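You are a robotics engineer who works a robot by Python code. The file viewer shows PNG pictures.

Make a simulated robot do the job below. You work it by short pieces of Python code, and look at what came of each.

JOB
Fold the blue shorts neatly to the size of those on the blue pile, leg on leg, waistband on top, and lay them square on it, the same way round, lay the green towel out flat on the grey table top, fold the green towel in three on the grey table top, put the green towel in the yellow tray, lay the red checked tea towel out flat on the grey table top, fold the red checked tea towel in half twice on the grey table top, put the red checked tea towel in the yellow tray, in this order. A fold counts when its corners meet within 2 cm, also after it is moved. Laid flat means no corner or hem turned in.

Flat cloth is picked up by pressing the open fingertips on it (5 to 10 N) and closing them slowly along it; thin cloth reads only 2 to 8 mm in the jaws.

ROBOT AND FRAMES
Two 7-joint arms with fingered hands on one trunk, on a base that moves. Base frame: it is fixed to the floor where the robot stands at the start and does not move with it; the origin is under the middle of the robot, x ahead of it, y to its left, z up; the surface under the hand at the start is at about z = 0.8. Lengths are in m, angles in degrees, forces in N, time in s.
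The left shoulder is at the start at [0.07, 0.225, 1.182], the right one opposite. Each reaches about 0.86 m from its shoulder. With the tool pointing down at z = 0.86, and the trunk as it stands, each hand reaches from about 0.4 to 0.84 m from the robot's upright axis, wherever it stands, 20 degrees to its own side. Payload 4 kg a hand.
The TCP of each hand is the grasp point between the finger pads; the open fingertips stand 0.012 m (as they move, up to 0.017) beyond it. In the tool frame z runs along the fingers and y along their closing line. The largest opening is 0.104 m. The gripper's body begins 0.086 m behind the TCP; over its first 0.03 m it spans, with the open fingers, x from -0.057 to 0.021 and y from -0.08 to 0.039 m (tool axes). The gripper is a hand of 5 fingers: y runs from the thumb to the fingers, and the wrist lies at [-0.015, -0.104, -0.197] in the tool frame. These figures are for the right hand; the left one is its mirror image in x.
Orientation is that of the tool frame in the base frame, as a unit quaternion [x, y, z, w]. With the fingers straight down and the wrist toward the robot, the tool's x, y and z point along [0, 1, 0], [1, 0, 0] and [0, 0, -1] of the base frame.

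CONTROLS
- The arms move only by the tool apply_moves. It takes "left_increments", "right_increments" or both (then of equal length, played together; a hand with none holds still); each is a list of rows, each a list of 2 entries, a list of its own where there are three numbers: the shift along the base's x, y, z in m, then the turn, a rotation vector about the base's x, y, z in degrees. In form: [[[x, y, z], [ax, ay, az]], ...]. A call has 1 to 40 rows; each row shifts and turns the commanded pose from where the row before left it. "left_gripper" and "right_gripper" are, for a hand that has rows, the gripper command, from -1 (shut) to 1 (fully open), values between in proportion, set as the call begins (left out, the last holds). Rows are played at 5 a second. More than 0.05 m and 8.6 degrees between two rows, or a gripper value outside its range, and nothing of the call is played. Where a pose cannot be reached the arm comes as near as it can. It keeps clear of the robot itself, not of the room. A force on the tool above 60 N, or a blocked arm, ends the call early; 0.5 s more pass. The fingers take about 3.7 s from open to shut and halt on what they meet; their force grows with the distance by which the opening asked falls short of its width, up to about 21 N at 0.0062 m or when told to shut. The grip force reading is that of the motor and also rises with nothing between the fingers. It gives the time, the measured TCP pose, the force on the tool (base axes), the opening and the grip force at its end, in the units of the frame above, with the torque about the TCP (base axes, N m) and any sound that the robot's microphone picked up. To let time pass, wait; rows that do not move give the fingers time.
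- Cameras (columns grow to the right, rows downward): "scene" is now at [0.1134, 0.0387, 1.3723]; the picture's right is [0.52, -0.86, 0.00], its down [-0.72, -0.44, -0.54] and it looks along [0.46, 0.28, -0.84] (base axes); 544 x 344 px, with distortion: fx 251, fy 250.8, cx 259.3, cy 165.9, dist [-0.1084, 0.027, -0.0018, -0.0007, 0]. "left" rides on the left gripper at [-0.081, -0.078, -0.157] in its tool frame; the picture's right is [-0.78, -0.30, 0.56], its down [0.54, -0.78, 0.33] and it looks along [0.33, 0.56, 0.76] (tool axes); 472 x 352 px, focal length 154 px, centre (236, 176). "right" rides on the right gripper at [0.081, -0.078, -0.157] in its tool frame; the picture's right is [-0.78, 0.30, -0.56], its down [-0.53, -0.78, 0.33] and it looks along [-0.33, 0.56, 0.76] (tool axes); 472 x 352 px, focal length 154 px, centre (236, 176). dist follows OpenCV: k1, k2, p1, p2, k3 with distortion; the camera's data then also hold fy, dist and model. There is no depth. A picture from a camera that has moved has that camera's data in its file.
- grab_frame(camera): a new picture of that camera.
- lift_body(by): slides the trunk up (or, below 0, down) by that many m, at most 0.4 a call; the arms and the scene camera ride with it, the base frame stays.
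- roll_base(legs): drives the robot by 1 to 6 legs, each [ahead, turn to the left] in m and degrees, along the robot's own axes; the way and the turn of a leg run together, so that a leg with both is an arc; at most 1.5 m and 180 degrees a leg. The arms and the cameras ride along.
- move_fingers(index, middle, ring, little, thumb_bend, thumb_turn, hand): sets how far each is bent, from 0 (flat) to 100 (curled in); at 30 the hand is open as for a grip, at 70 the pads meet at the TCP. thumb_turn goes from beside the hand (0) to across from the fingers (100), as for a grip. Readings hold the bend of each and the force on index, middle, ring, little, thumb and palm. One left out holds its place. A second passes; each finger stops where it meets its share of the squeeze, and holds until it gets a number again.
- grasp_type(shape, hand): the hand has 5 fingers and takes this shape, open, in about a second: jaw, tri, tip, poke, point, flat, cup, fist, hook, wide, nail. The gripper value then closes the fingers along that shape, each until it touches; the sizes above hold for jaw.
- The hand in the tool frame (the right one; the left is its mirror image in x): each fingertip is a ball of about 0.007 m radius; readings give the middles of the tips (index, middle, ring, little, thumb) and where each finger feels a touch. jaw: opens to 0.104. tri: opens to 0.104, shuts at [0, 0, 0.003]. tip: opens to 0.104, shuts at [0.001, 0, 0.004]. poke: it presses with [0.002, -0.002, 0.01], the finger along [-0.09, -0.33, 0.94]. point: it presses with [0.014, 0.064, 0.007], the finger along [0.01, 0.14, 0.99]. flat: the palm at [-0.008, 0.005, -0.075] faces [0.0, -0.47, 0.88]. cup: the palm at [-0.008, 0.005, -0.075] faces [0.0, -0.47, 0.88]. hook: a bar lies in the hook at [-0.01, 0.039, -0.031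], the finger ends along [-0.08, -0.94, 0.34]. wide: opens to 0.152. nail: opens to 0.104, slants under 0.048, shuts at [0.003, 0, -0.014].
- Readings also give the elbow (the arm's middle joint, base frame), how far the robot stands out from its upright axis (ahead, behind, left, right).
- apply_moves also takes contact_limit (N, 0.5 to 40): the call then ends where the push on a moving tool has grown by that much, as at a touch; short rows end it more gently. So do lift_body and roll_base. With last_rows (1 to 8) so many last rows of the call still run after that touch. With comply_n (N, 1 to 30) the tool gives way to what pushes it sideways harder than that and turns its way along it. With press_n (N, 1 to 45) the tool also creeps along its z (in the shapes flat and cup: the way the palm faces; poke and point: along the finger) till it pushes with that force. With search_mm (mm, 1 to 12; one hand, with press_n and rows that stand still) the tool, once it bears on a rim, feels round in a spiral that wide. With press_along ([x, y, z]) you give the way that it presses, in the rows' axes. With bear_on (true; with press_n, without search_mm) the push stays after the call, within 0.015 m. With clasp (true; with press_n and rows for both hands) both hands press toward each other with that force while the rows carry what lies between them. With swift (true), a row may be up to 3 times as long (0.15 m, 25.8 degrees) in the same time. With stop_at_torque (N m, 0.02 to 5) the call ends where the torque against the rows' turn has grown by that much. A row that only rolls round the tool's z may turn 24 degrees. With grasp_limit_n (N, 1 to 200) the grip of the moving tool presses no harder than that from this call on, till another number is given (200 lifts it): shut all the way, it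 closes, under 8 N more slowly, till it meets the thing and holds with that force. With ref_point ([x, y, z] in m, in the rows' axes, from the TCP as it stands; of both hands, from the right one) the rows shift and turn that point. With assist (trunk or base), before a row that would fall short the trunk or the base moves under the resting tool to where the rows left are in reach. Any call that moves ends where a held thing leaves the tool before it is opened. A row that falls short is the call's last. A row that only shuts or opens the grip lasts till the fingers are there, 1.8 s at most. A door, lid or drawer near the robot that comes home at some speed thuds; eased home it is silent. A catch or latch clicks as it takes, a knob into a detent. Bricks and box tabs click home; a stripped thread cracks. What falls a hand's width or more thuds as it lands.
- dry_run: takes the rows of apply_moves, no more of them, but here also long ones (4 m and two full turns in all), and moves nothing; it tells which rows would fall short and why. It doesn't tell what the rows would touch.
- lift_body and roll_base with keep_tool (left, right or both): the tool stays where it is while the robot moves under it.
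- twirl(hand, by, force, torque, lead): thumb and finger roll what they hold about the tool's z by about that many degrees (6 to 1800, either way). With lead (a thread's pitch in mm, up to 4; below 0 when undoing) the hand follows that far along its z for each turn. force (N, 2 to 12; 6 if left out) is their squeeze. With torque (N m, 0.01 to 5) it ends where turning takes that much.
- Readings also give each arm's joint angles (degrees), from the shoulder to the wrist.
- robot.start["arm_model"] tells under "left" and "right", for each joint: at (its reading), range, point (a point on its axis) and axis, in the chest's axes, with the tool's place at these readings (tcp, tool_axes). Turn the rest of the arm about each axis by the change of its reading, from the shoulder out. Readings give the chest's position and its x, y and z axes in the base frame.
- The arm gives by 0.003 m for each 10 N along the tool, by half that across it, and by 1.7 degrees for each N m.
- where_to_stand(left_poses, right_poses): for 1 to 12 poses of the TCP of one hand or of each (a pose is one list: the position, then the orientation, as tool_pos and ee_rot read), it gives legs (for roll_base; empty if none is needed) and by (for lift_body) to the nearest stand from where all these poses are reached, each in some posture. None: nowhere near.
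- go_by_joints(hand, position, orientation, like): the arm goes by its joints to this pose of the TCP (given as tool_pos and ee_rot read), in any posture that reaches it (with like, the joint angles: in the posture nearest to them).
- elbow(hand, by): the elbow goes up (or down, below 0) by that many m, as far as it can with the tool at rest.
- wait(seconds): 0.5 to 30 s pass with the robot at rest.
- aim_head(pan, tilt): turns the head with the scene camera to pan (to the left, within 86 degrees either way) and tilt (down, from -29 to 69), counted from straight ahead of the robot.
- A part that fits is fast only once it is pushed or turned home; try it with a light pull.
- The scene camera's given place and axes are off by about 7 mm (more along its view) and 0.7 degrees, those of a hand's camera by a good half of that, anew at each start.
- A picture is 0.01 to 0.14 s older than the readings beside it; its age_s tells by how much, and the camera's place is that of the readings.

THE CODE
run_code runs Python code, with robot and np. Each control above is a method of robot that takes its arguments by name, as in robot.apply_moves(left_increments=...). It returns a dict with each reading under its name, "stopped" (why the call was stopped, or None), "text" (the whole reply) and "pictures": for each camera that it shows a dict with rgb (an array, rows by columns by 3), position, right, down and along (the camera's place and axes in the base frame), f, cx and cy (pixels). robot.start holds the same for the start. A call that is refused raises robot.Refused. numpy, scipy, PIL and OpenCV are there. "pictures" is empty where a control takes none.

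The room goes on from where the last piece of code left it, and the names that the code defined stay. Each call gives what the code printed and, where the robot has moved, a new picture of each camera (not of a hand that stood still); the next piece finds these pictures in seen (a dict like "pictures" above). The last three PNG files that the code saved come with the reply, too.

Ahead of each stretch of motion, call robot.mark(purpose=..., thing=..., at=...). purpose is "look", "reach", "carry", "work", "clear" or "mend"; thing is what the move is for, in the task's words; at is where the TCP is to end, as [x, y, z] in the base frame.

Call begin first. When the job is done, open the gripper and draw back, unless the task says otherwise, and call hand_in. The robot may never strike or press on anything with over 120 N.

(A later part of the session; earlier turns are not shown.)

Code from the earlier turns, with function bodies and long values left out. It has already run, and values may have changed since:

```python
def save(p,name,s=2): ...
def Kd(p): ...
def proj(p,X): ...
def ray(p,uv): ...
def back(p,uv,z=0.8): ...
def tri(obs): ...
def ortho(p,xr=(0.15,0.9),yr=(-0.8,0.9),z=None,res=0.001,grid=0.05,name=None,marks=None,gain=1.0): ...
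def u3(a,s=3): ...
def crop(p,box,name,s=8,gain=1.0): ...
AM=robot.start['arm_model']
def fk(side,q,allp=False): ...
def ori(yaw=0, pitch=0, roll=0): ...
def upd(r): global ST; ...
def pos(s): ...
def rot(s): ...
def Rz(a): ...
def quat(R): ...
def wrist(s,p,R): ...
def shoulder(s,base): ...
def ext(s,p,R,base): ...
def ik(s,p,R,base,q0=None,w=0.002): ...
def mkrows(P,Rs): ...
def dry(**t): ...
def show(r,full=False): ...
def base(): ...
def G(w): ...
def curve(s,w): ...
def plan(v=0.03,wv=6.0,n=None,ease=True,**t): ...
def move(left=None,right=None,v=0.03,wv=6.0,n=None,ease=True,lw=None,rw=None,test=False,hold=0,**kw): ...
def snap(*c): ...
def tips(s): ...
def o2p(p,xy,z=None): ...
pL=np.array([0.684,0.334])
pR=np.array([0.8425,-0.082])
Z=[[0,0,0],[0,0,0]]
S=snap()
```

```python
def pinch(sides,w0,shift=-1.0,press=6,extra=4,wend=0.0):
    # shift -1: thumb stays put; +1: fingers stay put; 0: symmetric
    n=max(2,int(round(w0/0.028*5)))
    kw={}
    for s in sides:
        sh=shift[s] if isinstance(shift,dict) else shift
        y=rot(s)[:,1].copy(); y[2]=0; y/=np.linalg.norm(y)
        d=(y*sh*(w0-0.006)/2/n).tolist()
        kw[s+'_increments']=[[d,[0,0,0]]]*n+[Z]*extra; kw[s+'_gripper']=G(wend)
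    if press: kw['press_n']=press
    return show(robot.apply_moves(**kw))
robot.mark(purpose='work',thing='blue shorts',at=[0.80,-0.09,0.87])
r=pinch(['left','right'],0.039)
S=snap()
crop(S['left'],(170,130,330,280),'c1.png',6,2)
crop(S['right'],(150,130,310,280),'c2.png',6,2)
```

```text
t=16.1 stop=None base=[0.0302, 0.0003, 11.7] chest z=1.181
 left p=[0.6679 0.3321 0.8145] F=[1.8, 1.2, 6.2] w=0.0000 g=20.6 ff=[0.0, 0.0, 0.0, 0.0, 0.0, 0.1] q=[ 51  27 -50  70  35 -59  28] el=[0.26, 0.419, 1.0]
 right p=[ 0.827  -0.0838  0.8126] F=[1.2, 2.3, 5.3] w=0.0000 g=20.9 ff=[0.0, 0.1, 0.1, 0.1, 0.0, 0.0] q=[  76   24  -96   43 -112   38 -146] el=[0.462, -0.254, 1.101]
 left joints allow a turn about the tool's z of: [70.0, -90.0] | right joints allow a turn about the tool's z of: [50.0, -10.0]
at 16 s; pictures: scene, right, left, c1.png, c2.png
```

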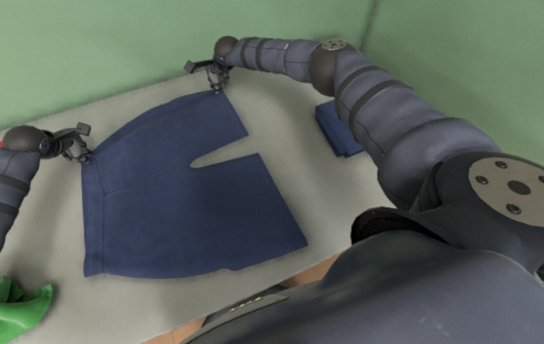

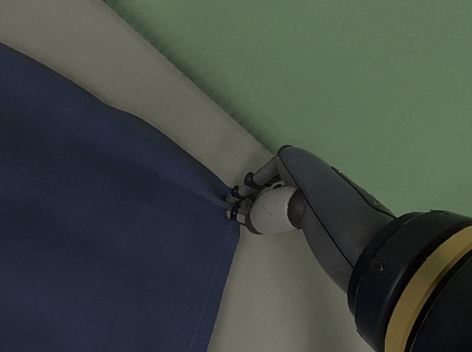

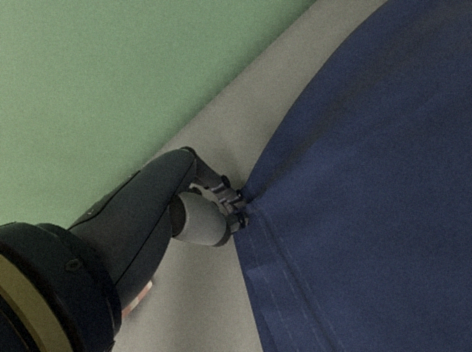

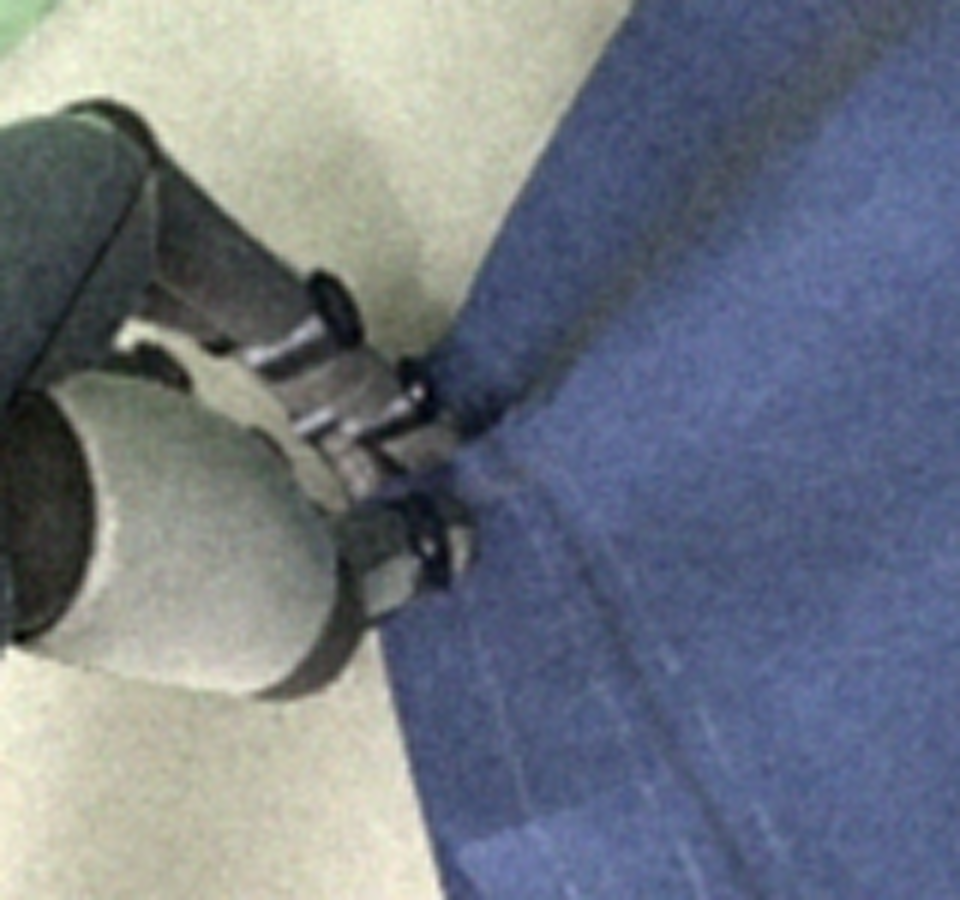

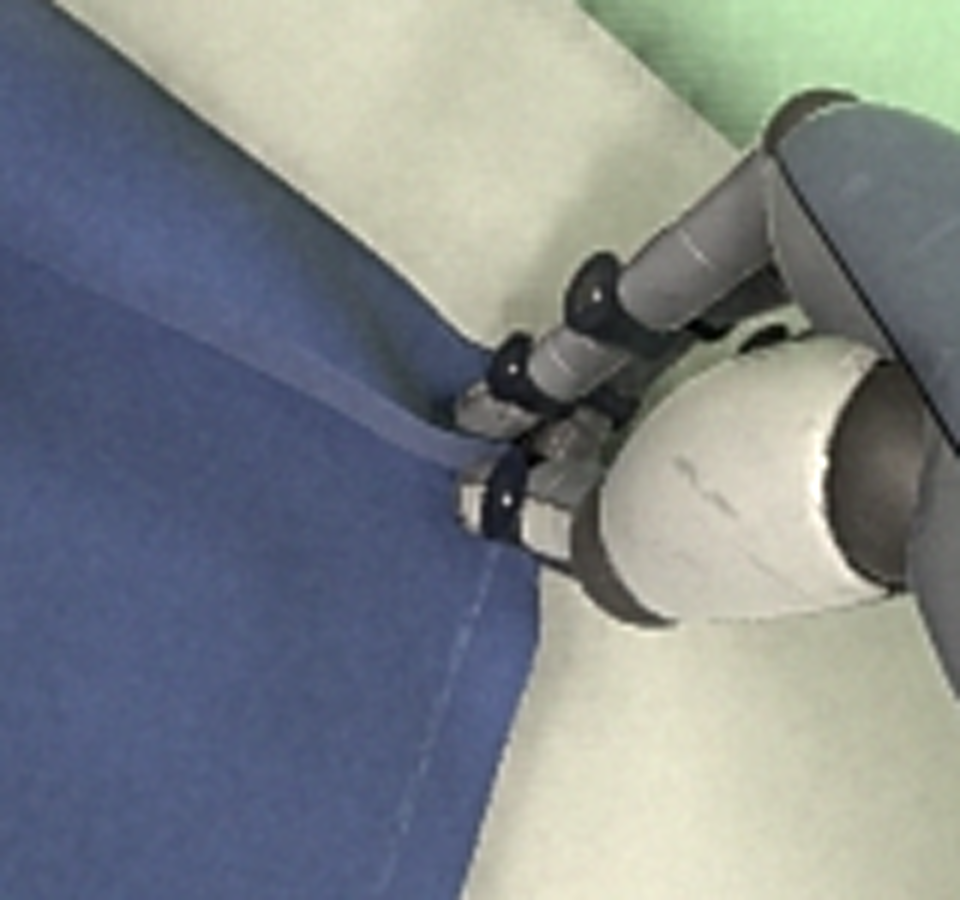

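```python
r=move(left=[((0.662,0.3315,0.84),None),((0.642,0.329,0.875),ori(6,5))],right=[((0.820,-0.085,0.845),None),((0.785,-0.089,0.90),ori(8,5))],v=0.015)
S=snap()
crop(S['left'],(170,130,330,280),'c1.png',6,2)
crop(S['right'],(150,130,310,280),'c2.png',6,2)
save(S['scene'],'s.png',3)
```

```text
t=18.6 stop=None base=[0.0302, 0.0003, 11.7] chest z=1.181
 left p=[0.6427 0.3298 0.8712] F=[1.1, -0.3, 1.1] w=0.0000 g=20.6 ff=[0.1, 0.0, 0.0, 0.0, 0.1, 0.0] q=[ 49  33 -48  87  33 -66  34] el=[0.236, 0.448, 1.004]
 right p=[ 0.7857 -0.0902  0.896 ] F=[0.9, 1.6, -1.2] w=0.0000 g=20.8 ff=[0.0, 0.0, 0.0, 0.1, 0.0, 0.1] q=[  84   38  -98   73 -125   49 -125] el=[0.449, -0.329, 1.15]
 left joints allow a turn about the tool's z of: [100.0, -120.0] | right joints allow a turn about the tool's z of: [90.0, -20.0]
at 19 s; pictures: scene, right, left, c1.png, c2.png, s.png
```

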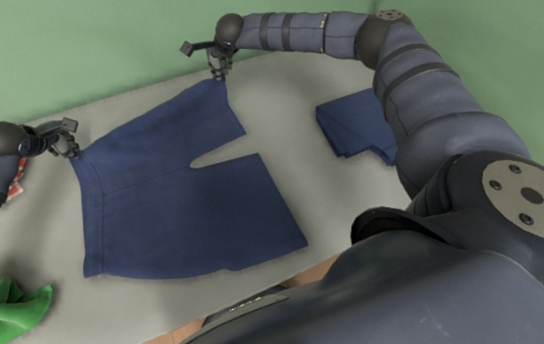

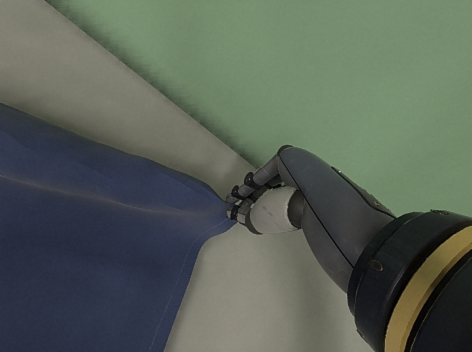

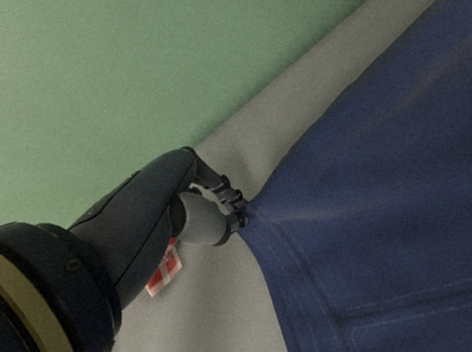

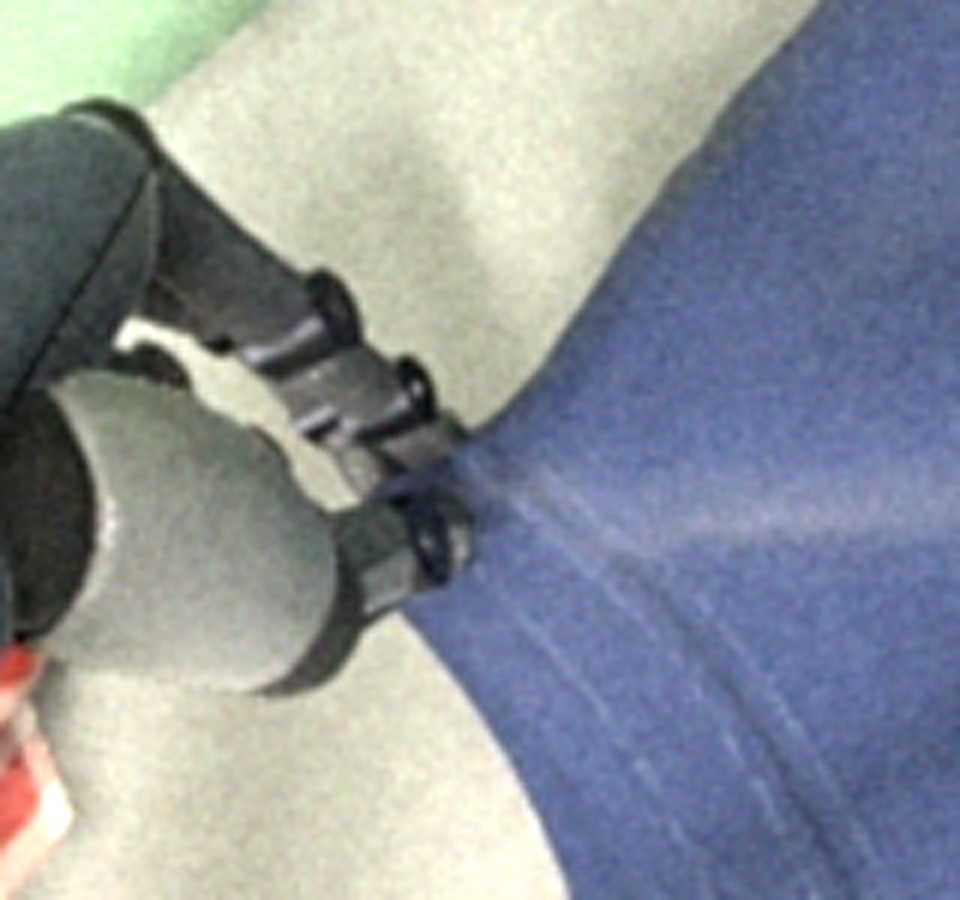

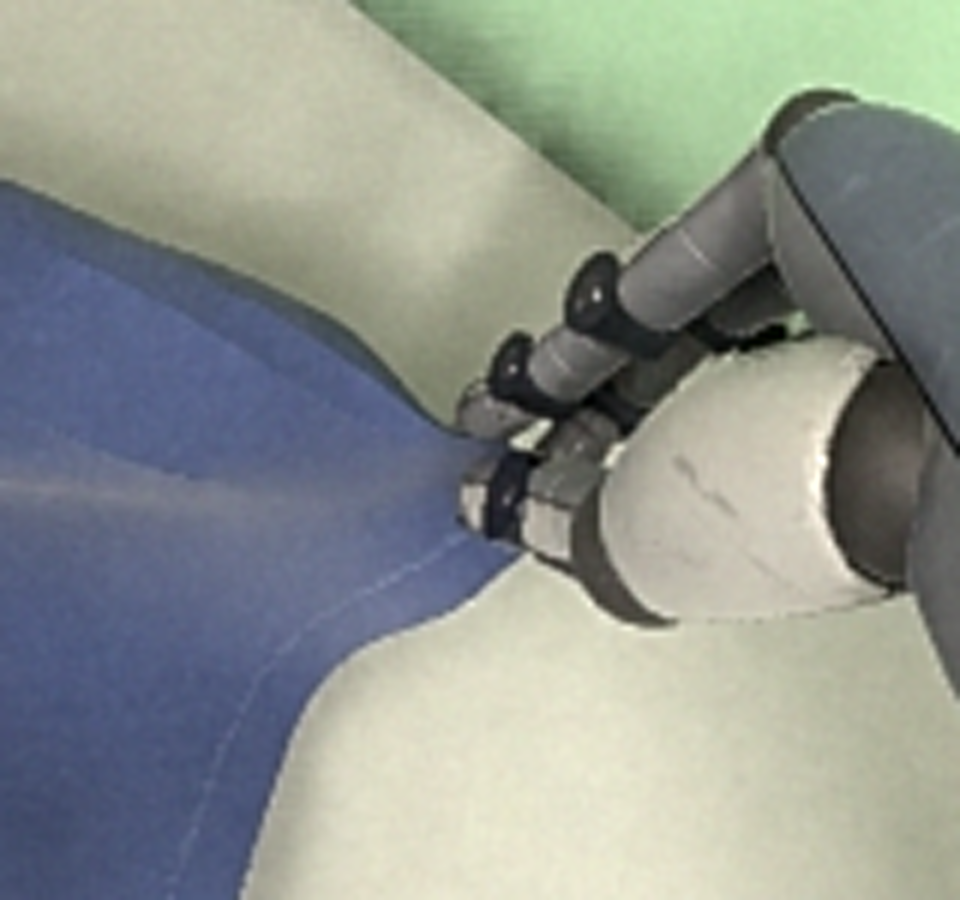

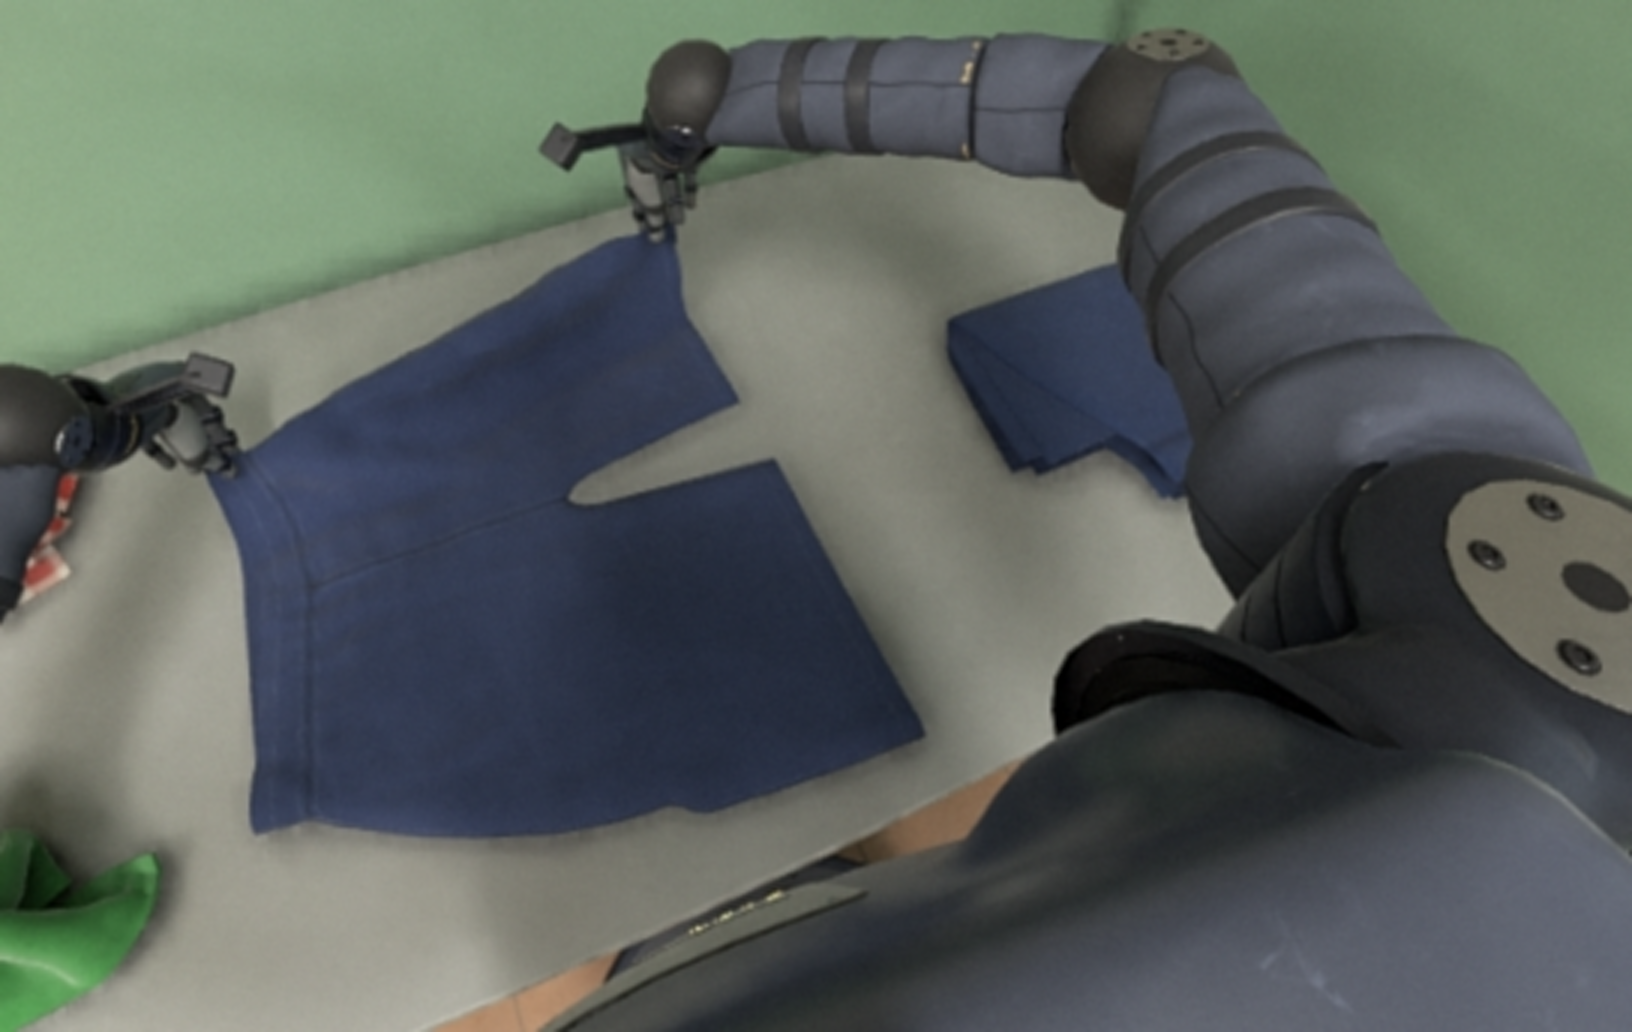

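```python
ZT=0.812
r=move(left=[((0.615,0.338,0.905),ori(6,15))],right=[((0.72,-0.088,0.955),ori(6,10)),((0.645,-0.092,0.99),ori(6,15))],v=0.025) if False else None
r=move(left=[((0.63,0.334,0.89),ori(6,10)),((0.618,0.338,0.905),ori(6,15))],right=[((0.72,-0.088,0.955),ori(6,10)),((0.645,-0.092,0.99),ori(6,15))],v=0.025)
r=show(robot.roll_base(legs=[[-0.19,0]]))
S=snap()
save(S['scene'],'s.png',3)
```

```text
t=21.0 stop=None base=[0.0302, 0.0003, 11.7] chest z=1.181
 left p=[0.618  0.3375 0.9053] F=[1.3, 0.1, 1.1] w=0.0000 g=21.0 ff=[0.0, 0.1, 0.1, 0.1, 0.1, 0.0] q=[ 43  40 -45 100  26 -63  40] el=[0.196, 0.473, 1.0]
 right p=[ 0.6448 -0.0918  0.9904] F=[0.8, 2.3, -2.0] w=0.0000 g=21.0 ff=[0.0, 0.0, 0.1, 0.0, 0.1, 0.0] q=[  90   56  -95  119 -144   71  -99] el=[0.397, -0.416, 1.178]
 left joints allow a turn about the tool's z of: [190.0, -130.0] | right joints allow a turn about the tool's z of: [300.0, -50.0]
t=23.5 stop=None base=[-0.1574, -0.0358, 11.9] chest z=1.181
 left p=[0.4331 0.2961 0.9047] F=[1.1, -0.2, 1.1] w=0.0000 g=21.1 ff=[0.0, 0.0, 0.1, 0.0, 0.0, 0.0] q=[ 43  40 -45 100  26 -63  40] el=[0.011, 0.433, 1.0]
 right p=[ 0.4582 -0.1329  0.9892] F=[0.9, 3.1, -1.1] w=0.0000 g=21.2 ff=[0.0, 0.0, 0.0, 0.0, 0.1, 0.0] q=[  90   56  -95  119 -144   71  -99] el=[0.21, -0.457, 1.178]
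at 24 s; pictures: scene, right, left, s.png
```

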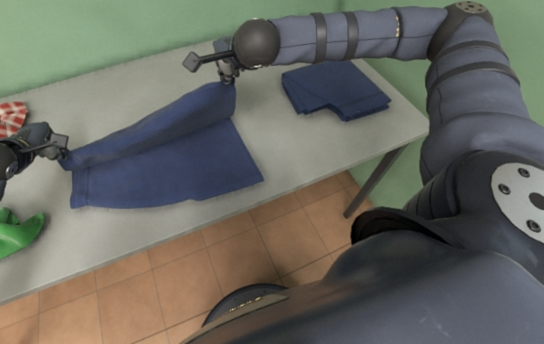

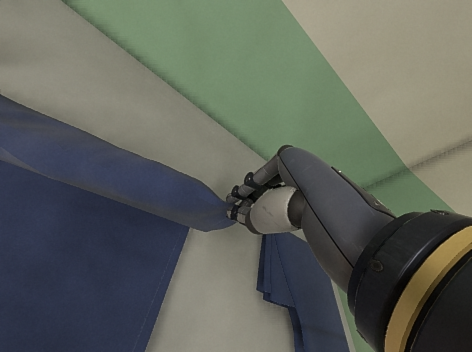

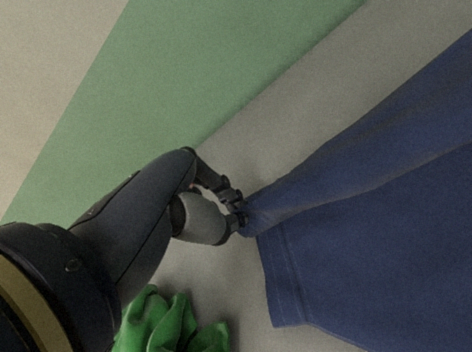

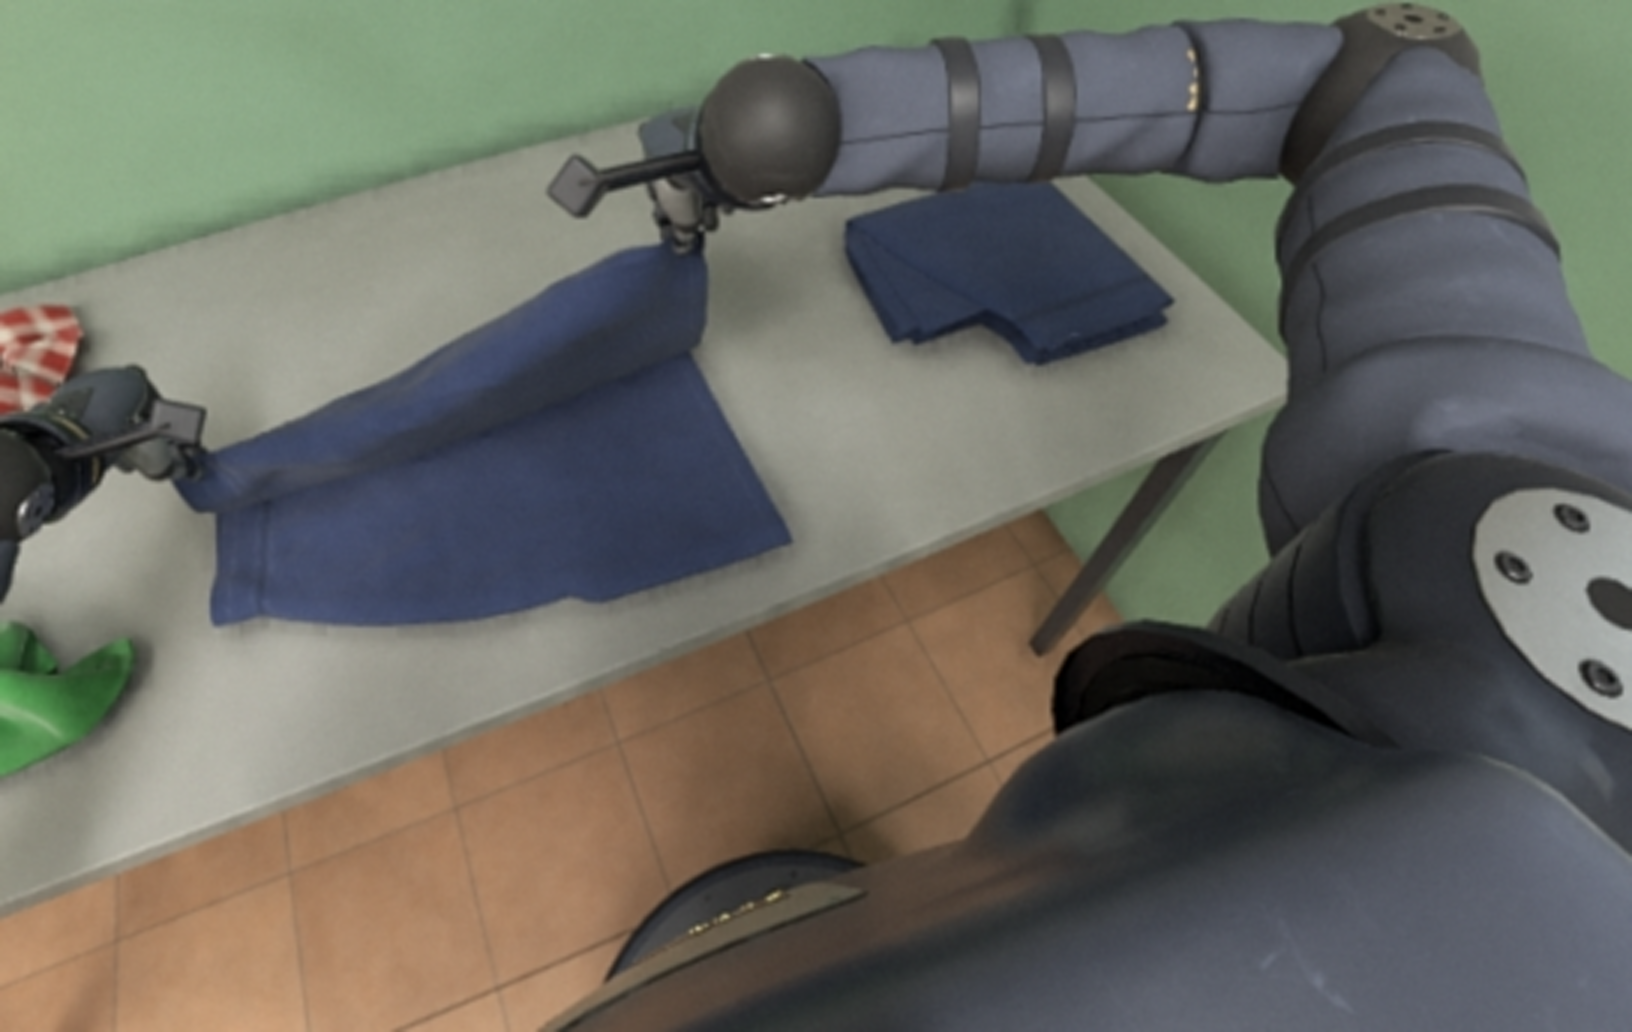

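```python
S4=dict(S)
ortho(S4['scene'],name='o3.png',xr=(0.15,0.85),yr=(-0.8,0.5),res=0.001,gain=1.3)
ortho(S4['left'],name='o1.png',xr=(0.2,0.6),yr=(0.0,0.5),res=0.0005,gain=1.5)
ortho(S4['right'],name='o2.png',xr=(0.2,0.7),yr=(-0.7,0.1),res=0.0007,gain=1.5)
Lw=[((0.395,0.305,0.875),ori(6,30)),((0.372,0.308,0.845),ori(6,38))]
Rw=[((0.36,-0.134,0.92),ori(4,30)),((0.30,-0.136,0.85),ori(2,38))]
t=move(left=Lw+[((0.36,0.308,0.83),None)],right=Rw+[((0.285,-0.136,0.83),None)],test=True)
```

```text
10 rows: right hand would fall short: row 4, 5, 6, 7, 8, 9 (row 4: joint 5 at its end (1 is at the shoulder); short by 0.025 m and 3.0 degrees; another posture of the arm reaches the last pose; with assist the robot looks for a place from which the rows are in reach)
at 24 s; pictures: scene, o3.png, o1.png, o2.png
```

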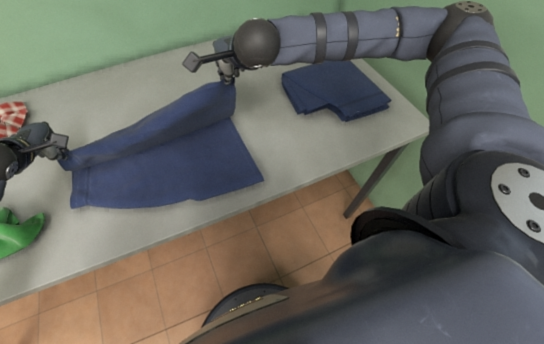

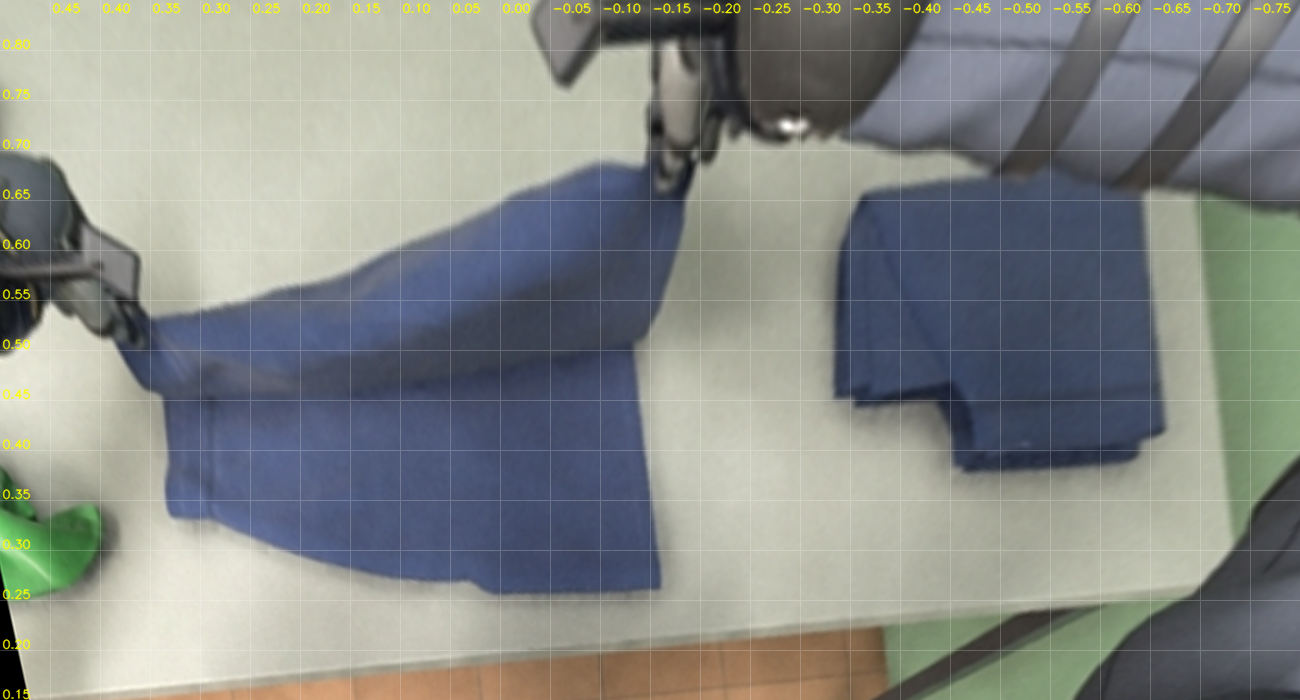

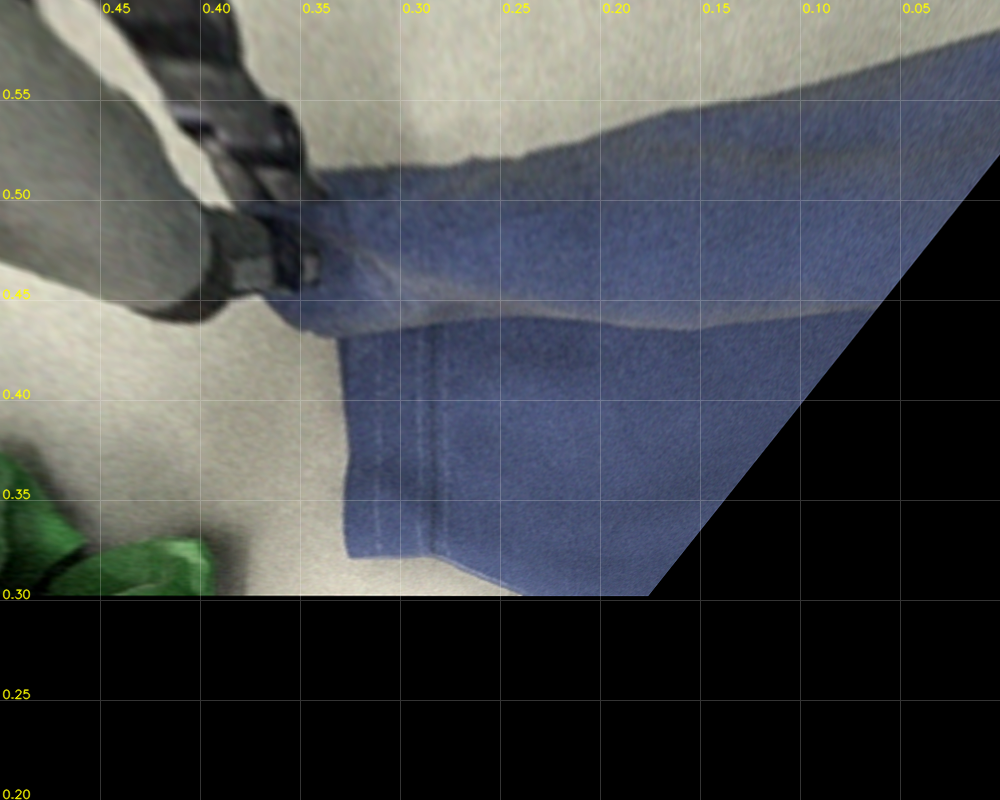

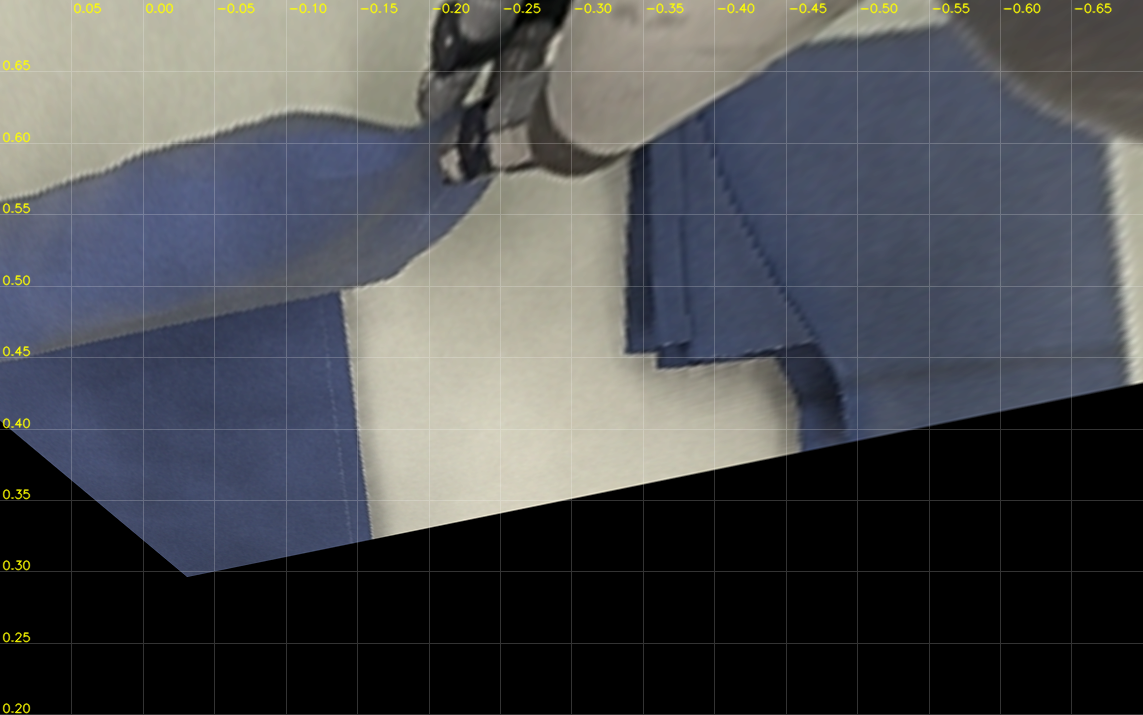

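```python
for yaw,pit in [(2,38),(2,25),(12,38),(20,38),(12,30),(-8,38)]:
    Rw=[((0.36,-0.134,0.92),ori((yaw+6)/2,(pit+15)/2+3)),((0.30,-0.136,0.85),ori(yaw,pit))]
    print(yaw,pit,end=' ')
    t=move(right=Rw+[((0.285,-0.136,0.83),None)],test=True)
    q,e=ik('right',(0.285,-0.136,0.83),ori(yaw,pit),base()); print('   ',q.round(),e, fk('right',q,True)[2][3])
```

```text
2 38 10 rows: right hand would fall short: row 4, 5, 6, 7, 8, 9 (row 4: joint 5 at its end (1 is at the shoulder); short by 0.025 m and 3.0 degrees; another posture of the arm reaches the last pose; with assist the robot looks for a place from which the rows are in reach)
    [  89.   15. -146.  132. -163.  114.  -28.] 0.048311035949697614 [ 0.3906 -0.3024 -0.0215]
2 25 10 rows: right hand would fall short: row 5, 6, 7, 8, 9 (row 5: joint 3, 5 at its end (1 is at the shoulder); short by 0.011 m and 1.0 degrees; another posture of the arm reaches the last pose; with assist the robot looks for a place from which the rows are in reach)
    [  93.   21. -146.  135. -163.  104.  -32.] 0.029276878388457255 [ 0.3828 -0.3317  0.0007]
12 38 10 rows: right hand would fall short: row 4, 5, 6, 7, 8, 9 (row 4: joint 5 at its end (1 is at the shoulder); short by 0.028 m and 3.0 degrees; another posture of the arm reaches the last pose; with assist the robot looks for a place from which the rows are in reach)
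    [  90.   14. -146.  133. -163.  114.  -31.] 0.07149051583047812 [ 0.3933 -0.2918 -0.0149]
20 38 10 rows: right hand would fall short: row 4, 5, 6, 7, 8, 9, 10 (row 4: joint 5 at its end (1 is at the shoulder); short by 0.029 m and 4.0 degrees; another posture of the arm reaches the last pose; with assist the robot looks for a place from which the rows are in reach)
    [ -32.   24.   -2.  131. -163.   22. -171.] 0.03362555339711344 [-0.0734 -0.3593 -0.266 ]
12 30 10 rows: right hand would fall short: row 4, 5, 6, 7, 8, 9 (row 4: joint 5 at its end (1 is at the shoulder); short by 0.017 m and 2.0 degrees; another posture of the arm reaches the last pose; with assist the robot looks for a place from which the rows are in reach)
    [  94.   18. -146.  135. -163.  105.  -35.] 0.05978544086356119 [ 0.3877 -0.3157  0.0056]
-8 38 10 rows: right hand would fall short: row 5, 6, 7, 9 (row 5: joint 3, 5 at its end (1 is at the shoulder); short by 0.025 m and 3.0 degrees; another posture of the arm reaches the last pose; with assist the robot looks for a place from which the rows are in reach)
    [  88.   17. -146.  130. -163.  114.  -25.] 0.032418184394773855 [ 0.3875 -0.3126 -0.0277]
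at 24 s; pictures: scene
```

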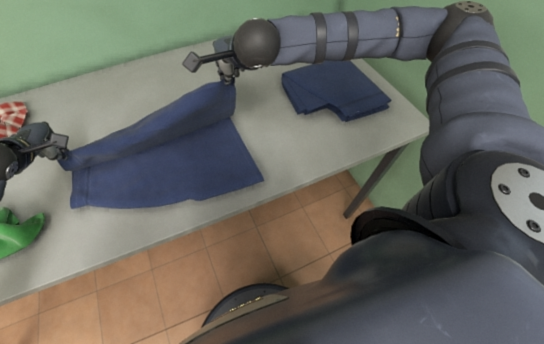

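```python
b0=base()
def bmove(b,d,turn=0,dz=0):
    h=np.radians(b[2]); t=np.radians(turn)
    if abs(t)<1e-6: dx,dy=d*np.cos(h),d*np.sin(h)
    else: dx,dy=d/t*(np.sin(h+t)-np.sin(h)),-d/t*(np.cos(h+t)-np.cos(h))
    return (b[0]+dx,b[1]+dy,b[2]+turn,b[3]+dz)
def ikm(s,p,R,b,n=12,seed=0,flip=None):
    # all-posture search, maximising the margin to the joint limits
    rg=np.array(AM[s]['range']); rs=np.random.RandomState(seed); out=[]
    for i in range(n):
        q0=rg[:,0]+(rg[:,1]-rg[:,0])*(0.15+0.7*rs.rand(7))
        q,e=ik(s,p,R,b,q0,w=0.0005)
        if e<0.002: out.append((np.min(np.minimum(q-rg[:,0],rg[:,1]-q)),q))
    return sorted(out,key=lambda a:-a[0])
for d in [0,-0.1,-0.17,-0.22]:
  for dz in [0,-0.1,0.1]:
    for pit in [25,38]:
        b=bmove(b0,d,0,dz)
        q,e=ik('right',(0.285,-0.136,0.83),ori(2,pit),b,w=0.0005); print(d,dz,pit,q.round(),round(e,4),round(ext('right',(0.285,-0.136,0.83),ori(2,pit),b),3), fk('right',q,True)[2][3])
```

```text
0 0 25 [  93.   21. -146.  135. -163.  104.  -32.] 0.0293 0.277 [ 0.3828 -0.3316  0.0007]
0 0 38 [  89.   15. -146.  132. -163.  114.  -28.] 0.0483 0.3 [ 0.3906 -0.3024 -0.0215]
0 -0.1 25 [ 103.   30. -140.  143. -163.  103.  -42.] 0.0312 0.208 [ 0.3575 -0.3793  0.0529]
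0 -0.1 38 [ 103.   19. -146.  143. -163.  114.  -30.] 0.0327 0.219 [ 0.3809 -0.3222  0.0557]
0 0.1 25 [  79.   16. -146.  118. -163.  101.  -30.] 0.0473 0.36 [ 0.3818 -0.3027 -0.0774]
0 0.1 38 [  73.   10. -146.  112. -163.  114.  -26.] 0.0642 0.39 [ 0.3777 -0.2712 -0.1114]
-0.1 0 25 [ 100.   24. -146.  121. -163.   84.  -39.] 0.0215 0.346 [ 0.3746 -0.3484  0.0349]
-0.1 0 38 [  94.   16. -146.  118. -163.  100.  -33.] 0.0424 0.357 [ 0.3906 -0.3051  0.0049]
-0.1 -0.1 25 [ 115.   32. -146.  133. -163.   81.  -44.] 0.0002 0.294 [ 0.3354 -0.3919  0.1049]
-0.1 -0.1 38 [ 110.   22. -146.  132. -163.   98.  -36.] 0.0233 0.293 [ 0.3667 -0.3401  0.0891]
-0.1 0.1 25 [  85.   17. -146.  105. -163.   82.  -36.] 0.0377 0.416 [ 0.3858 -0.3121 -0.044 ]
-0.1 0.1 38 [  79.   11. -146.  100. -163.   97.  -31.] 0.0582 0.436 [ 0.3872 -0.277  -0.0767]
-0.17 0 25 [ 101.   23. -146.  109. -163.   71.  -42.] 0.0143 0.402 [ 0.3754 -0.345   0.04  ]
-0.17 0 38 [  96.   16. -146.  107. -163.   87.  -37.] 0.0385 0.408 [ 0.3896 -0.3073  0.0169]
-0.17 -0.1 25 [ 103.   40. -129.  119. -163.   74.  -62.] 0.0 0.358 [ 0.328 -0.426  0.048]
-0.17 -0.1 38 [ 111.   23. -146.  119. -163.   84.  -40.] 0.0208 0.353 [ 0.364  -0.3423  0.0952]
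-0.17 0.1 25 [  86.   17. -146.   93. -163.   70.  -40.] 0.0294 0.463 [ 0.3875 -0.3085 -0.0377]
-0.17 0.1 38 [  81.   11. -146.   89. -163.   84.  -35.] 0.0527 0.478 [ 0.3898 -0.2759 -0.0659]
-0.22 0 25 [ 100.   22. -146.   99. -163.   63.  -44.] 0.0085 0.444 [ 0.379  -0.3365  0.0365]
-0.22 0 38 [  96.   16. -146.   97. -163.   77.  -39.] 0.0346 0.447 [ 0.3906 -0.3035  0.0168]
-0.22 -0.1 25 [  93.   42. -115.  109. -163.   70.  -75.] 0.0 0.405 [ 0.3283 -0.4313  0.0031]
-0.22 -0.1 38 [ 110.   22. -146.  110. -163.   76.  -42.] 0.0178 0.397 [ 0.3669 -0.337   0.0925]
-0.22 0.1 25 [  86.   15. -146.   83. -163.   61.  -41.] 0.0227 0.501 [ 0.389  -0.3007 -0.0415]
-0.22 0.1 38 [  81.   10. -146.   79. -163.   75.  -38.] 0.0479 0.511 [ 0.3904 -0.2706 -0.0669]
at 24 s; pictures: none, as the robot has not moved
```

```python
for d in [0,-0.12]:
  b=bmove(b0,d)
  for pit in [10,20,30]:
    for yaw in [-25,-10,5]:
      o=[]
      for roll in [-30,-15,0,15,30]:
        q,e=ik('right',(0.285,-0.136,0.83),ori(yaw,pit,roll),b,w=0.0005); o.append('%5.3f(%4d,%4d,%4d)'%(e,q[2],q[4],q[5]))
      print(d,pit,yaw,*o)
```

```text
0 10 -25 0.000(-122,-124, 113) 0.000(-115,-139, 113) 0.000(-102,-161, 113) 0.000(-131,-162,  98) 0.023(-145,-162,  95)
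0 10 -10 0.000(-122,-139, 113) 0.000(-107,-159, 112) 0.000(-122,-162,  97) 0.017(-145,-162,  84) 0.012(  13,-162,  61)
0 10 5 0.000(-115,-162, 113) 0.000(-124,-162,  98) 0.010(-145,-162,  80) 0.017(   6,-162,  70) 0.000(  -9,-162,  49)
0 20 -25 0.000(-132,-124, 113) 0.000(-130,-136, 113) 0.000(-130,-150, 113) 0.000(-137,-162, 111) 0.017(-145,-162, 110)
0 20 -10 0.000(-135,-140, 113) 0.000(-128,-158, 113) 0.000(-142,-162, 104) 0.024(-145,-162, 101) 0.052(-145,-162, 101)
0 20 5 0.000(-135,-162, 113) 0.004(-145,-162, 101) 0.029(-145,-162,  94) 0.022(   5,-162,  52) 0.000(   2,-162,  44)
0 30 -25 0.000(-142,-122, 113) 0.000(-143,-130, 113) 0.001(-145,-138, 113) 0.012(-145,-149, 113) 0.022(-145,-162, 113)
0 30 -10 0.005(-145,-138, 113) 0.006(-145,-150, 113) 0.007(-145,-162, 113) 0.027(-145,-162, 113) 0.049(-145,-162, 113)
0 30 5 0.012(-145,-162, 113) 0.024(-145,-162, 113) 0.043(-145,-162, 109) 0.064(-145,-162, 107) 0.000(   3,-162,  30)
-0.12 10 -25 0.000(-104,-141, 111) 0.000(-101,-146, 105) 0.000( -99,-154,  97) 0.000(-102,-162,  87) 0.008(-145,-162,  72)
-0.12 10 -10 0.000(-108,-148, 104) 0.000(-104,-153,  95) 0.000(-101,-159,  85) 0.000(-137,-162,  65) 0.023( -14,-162,  59)
-0.12 10 5 0.000(-111,-157,  95) 0.000(-106,-159,  84) 0.000(-102,-162,  70) 0.004( -56,-162,  59) 0.000( -52,-162,  41)
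-0.12 20 -25 0.000(-109,-149, 113) 0.000(-104,-157, 110) 0.000(-106,-162, 103) 0.000(-124,-162,  93) 0.006(-145,-162,  87)
-0.12 20 -10 0.000(-111,-160, 107) 0.000(-112,-162,  98) 0.000(-127,-162,  87) 0.011(-145,-162,  77) 0.040(-145,-162,  74)
-0.12 20 5 0.000(-126,-162,  94) 0.000(-138,-162,  81) 0.016(-145,-162,  71) 0.026(   3,-162,  56) 0.000(   0,-162,  50)
-0.12 30 -25 0.000(-121,-150, 113) 0.000(-113,-162, 113) 0.000(-121,-162, 108) 0.000(-133,-162, 103) 0.002(-145,-162,  99)
-0.12 30 -10 0.000(-125,-162, 107) 0.000(-132,-162, 101) 0.000(-144,-162,  93) 0.020(-145,-162,  91) 0.041(-145,-162,  91)
-0.12 30 5 0.003(-145,-162,  95) 0.018(-145,-162,  89) 0.036(-145,-162,  83) 0.056(-145,-162,  79) 0.001(   7,-162,  39)
at 24 s; pictures: none, as the robot has not moved
```

```python
Lw=[((0.395,0.303,0.88),ori(6,28)),((0.368,0.307,0.848),ori(6,35))]
Rw=[((0.36,-0.137,0.925),ori(-4,18,-10)),((0.295,-0.139,0.852),ori(-10,20,-15))]
t=move(left=Lw+[((0.355,0.307,0.828),None)],right=Rw+[((0.283,-0.139,0.828),None)],v=0.02,test=True)
if 'every row' in t:
    r=move(left=Lw,right=Rw,v=0.02)
    S=snap()
    ortho(S['scene'],name='o3.png',xr=(0.15,0.75),yr=(-0.35,0.5),res=0.0007,gain=1.3)
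    crop(S['left'],(150,100,400,350),'c1.png',4,2)
    crop(S['right'],(70,100,320,350),'c2.png',4,2)
```

```text
15 rows: every row is in reach
t=26.7 stop=None base=[-0.1574, -0.0358, 11.9] chest z=1.181
 left p=[0.3667 0.3059 0.8488] F=[1.0, -3.1, 2.8] w=0.0000 g=21.1 ff=[0.0, 0.2, 0.1, 0.1, 0.0, 0.0] q=[ 12  45 -34 112 -12 -39  60] el=[-0.114, 0.431, 0.948]
 right p=[ 0.294  -0.1383  0.8525] F=[1.3, 3.1, -1.2] w=0.0000 g=21.0 ff=[0.1, 0.0, 0.1, 0.0, 0.1, 0.0] q=[  86   28 -129  132 -155  113  -52] el=[0.277, -0.32, 1.148]
 left joints allow a turn about the tool's z of: [50.0, -100.0] | right joints allow a turn about the tool's z of: [260.0, -40.0]
at 27 s; pictures: scene, right, left, o3.png, c1.png, c2.png
```

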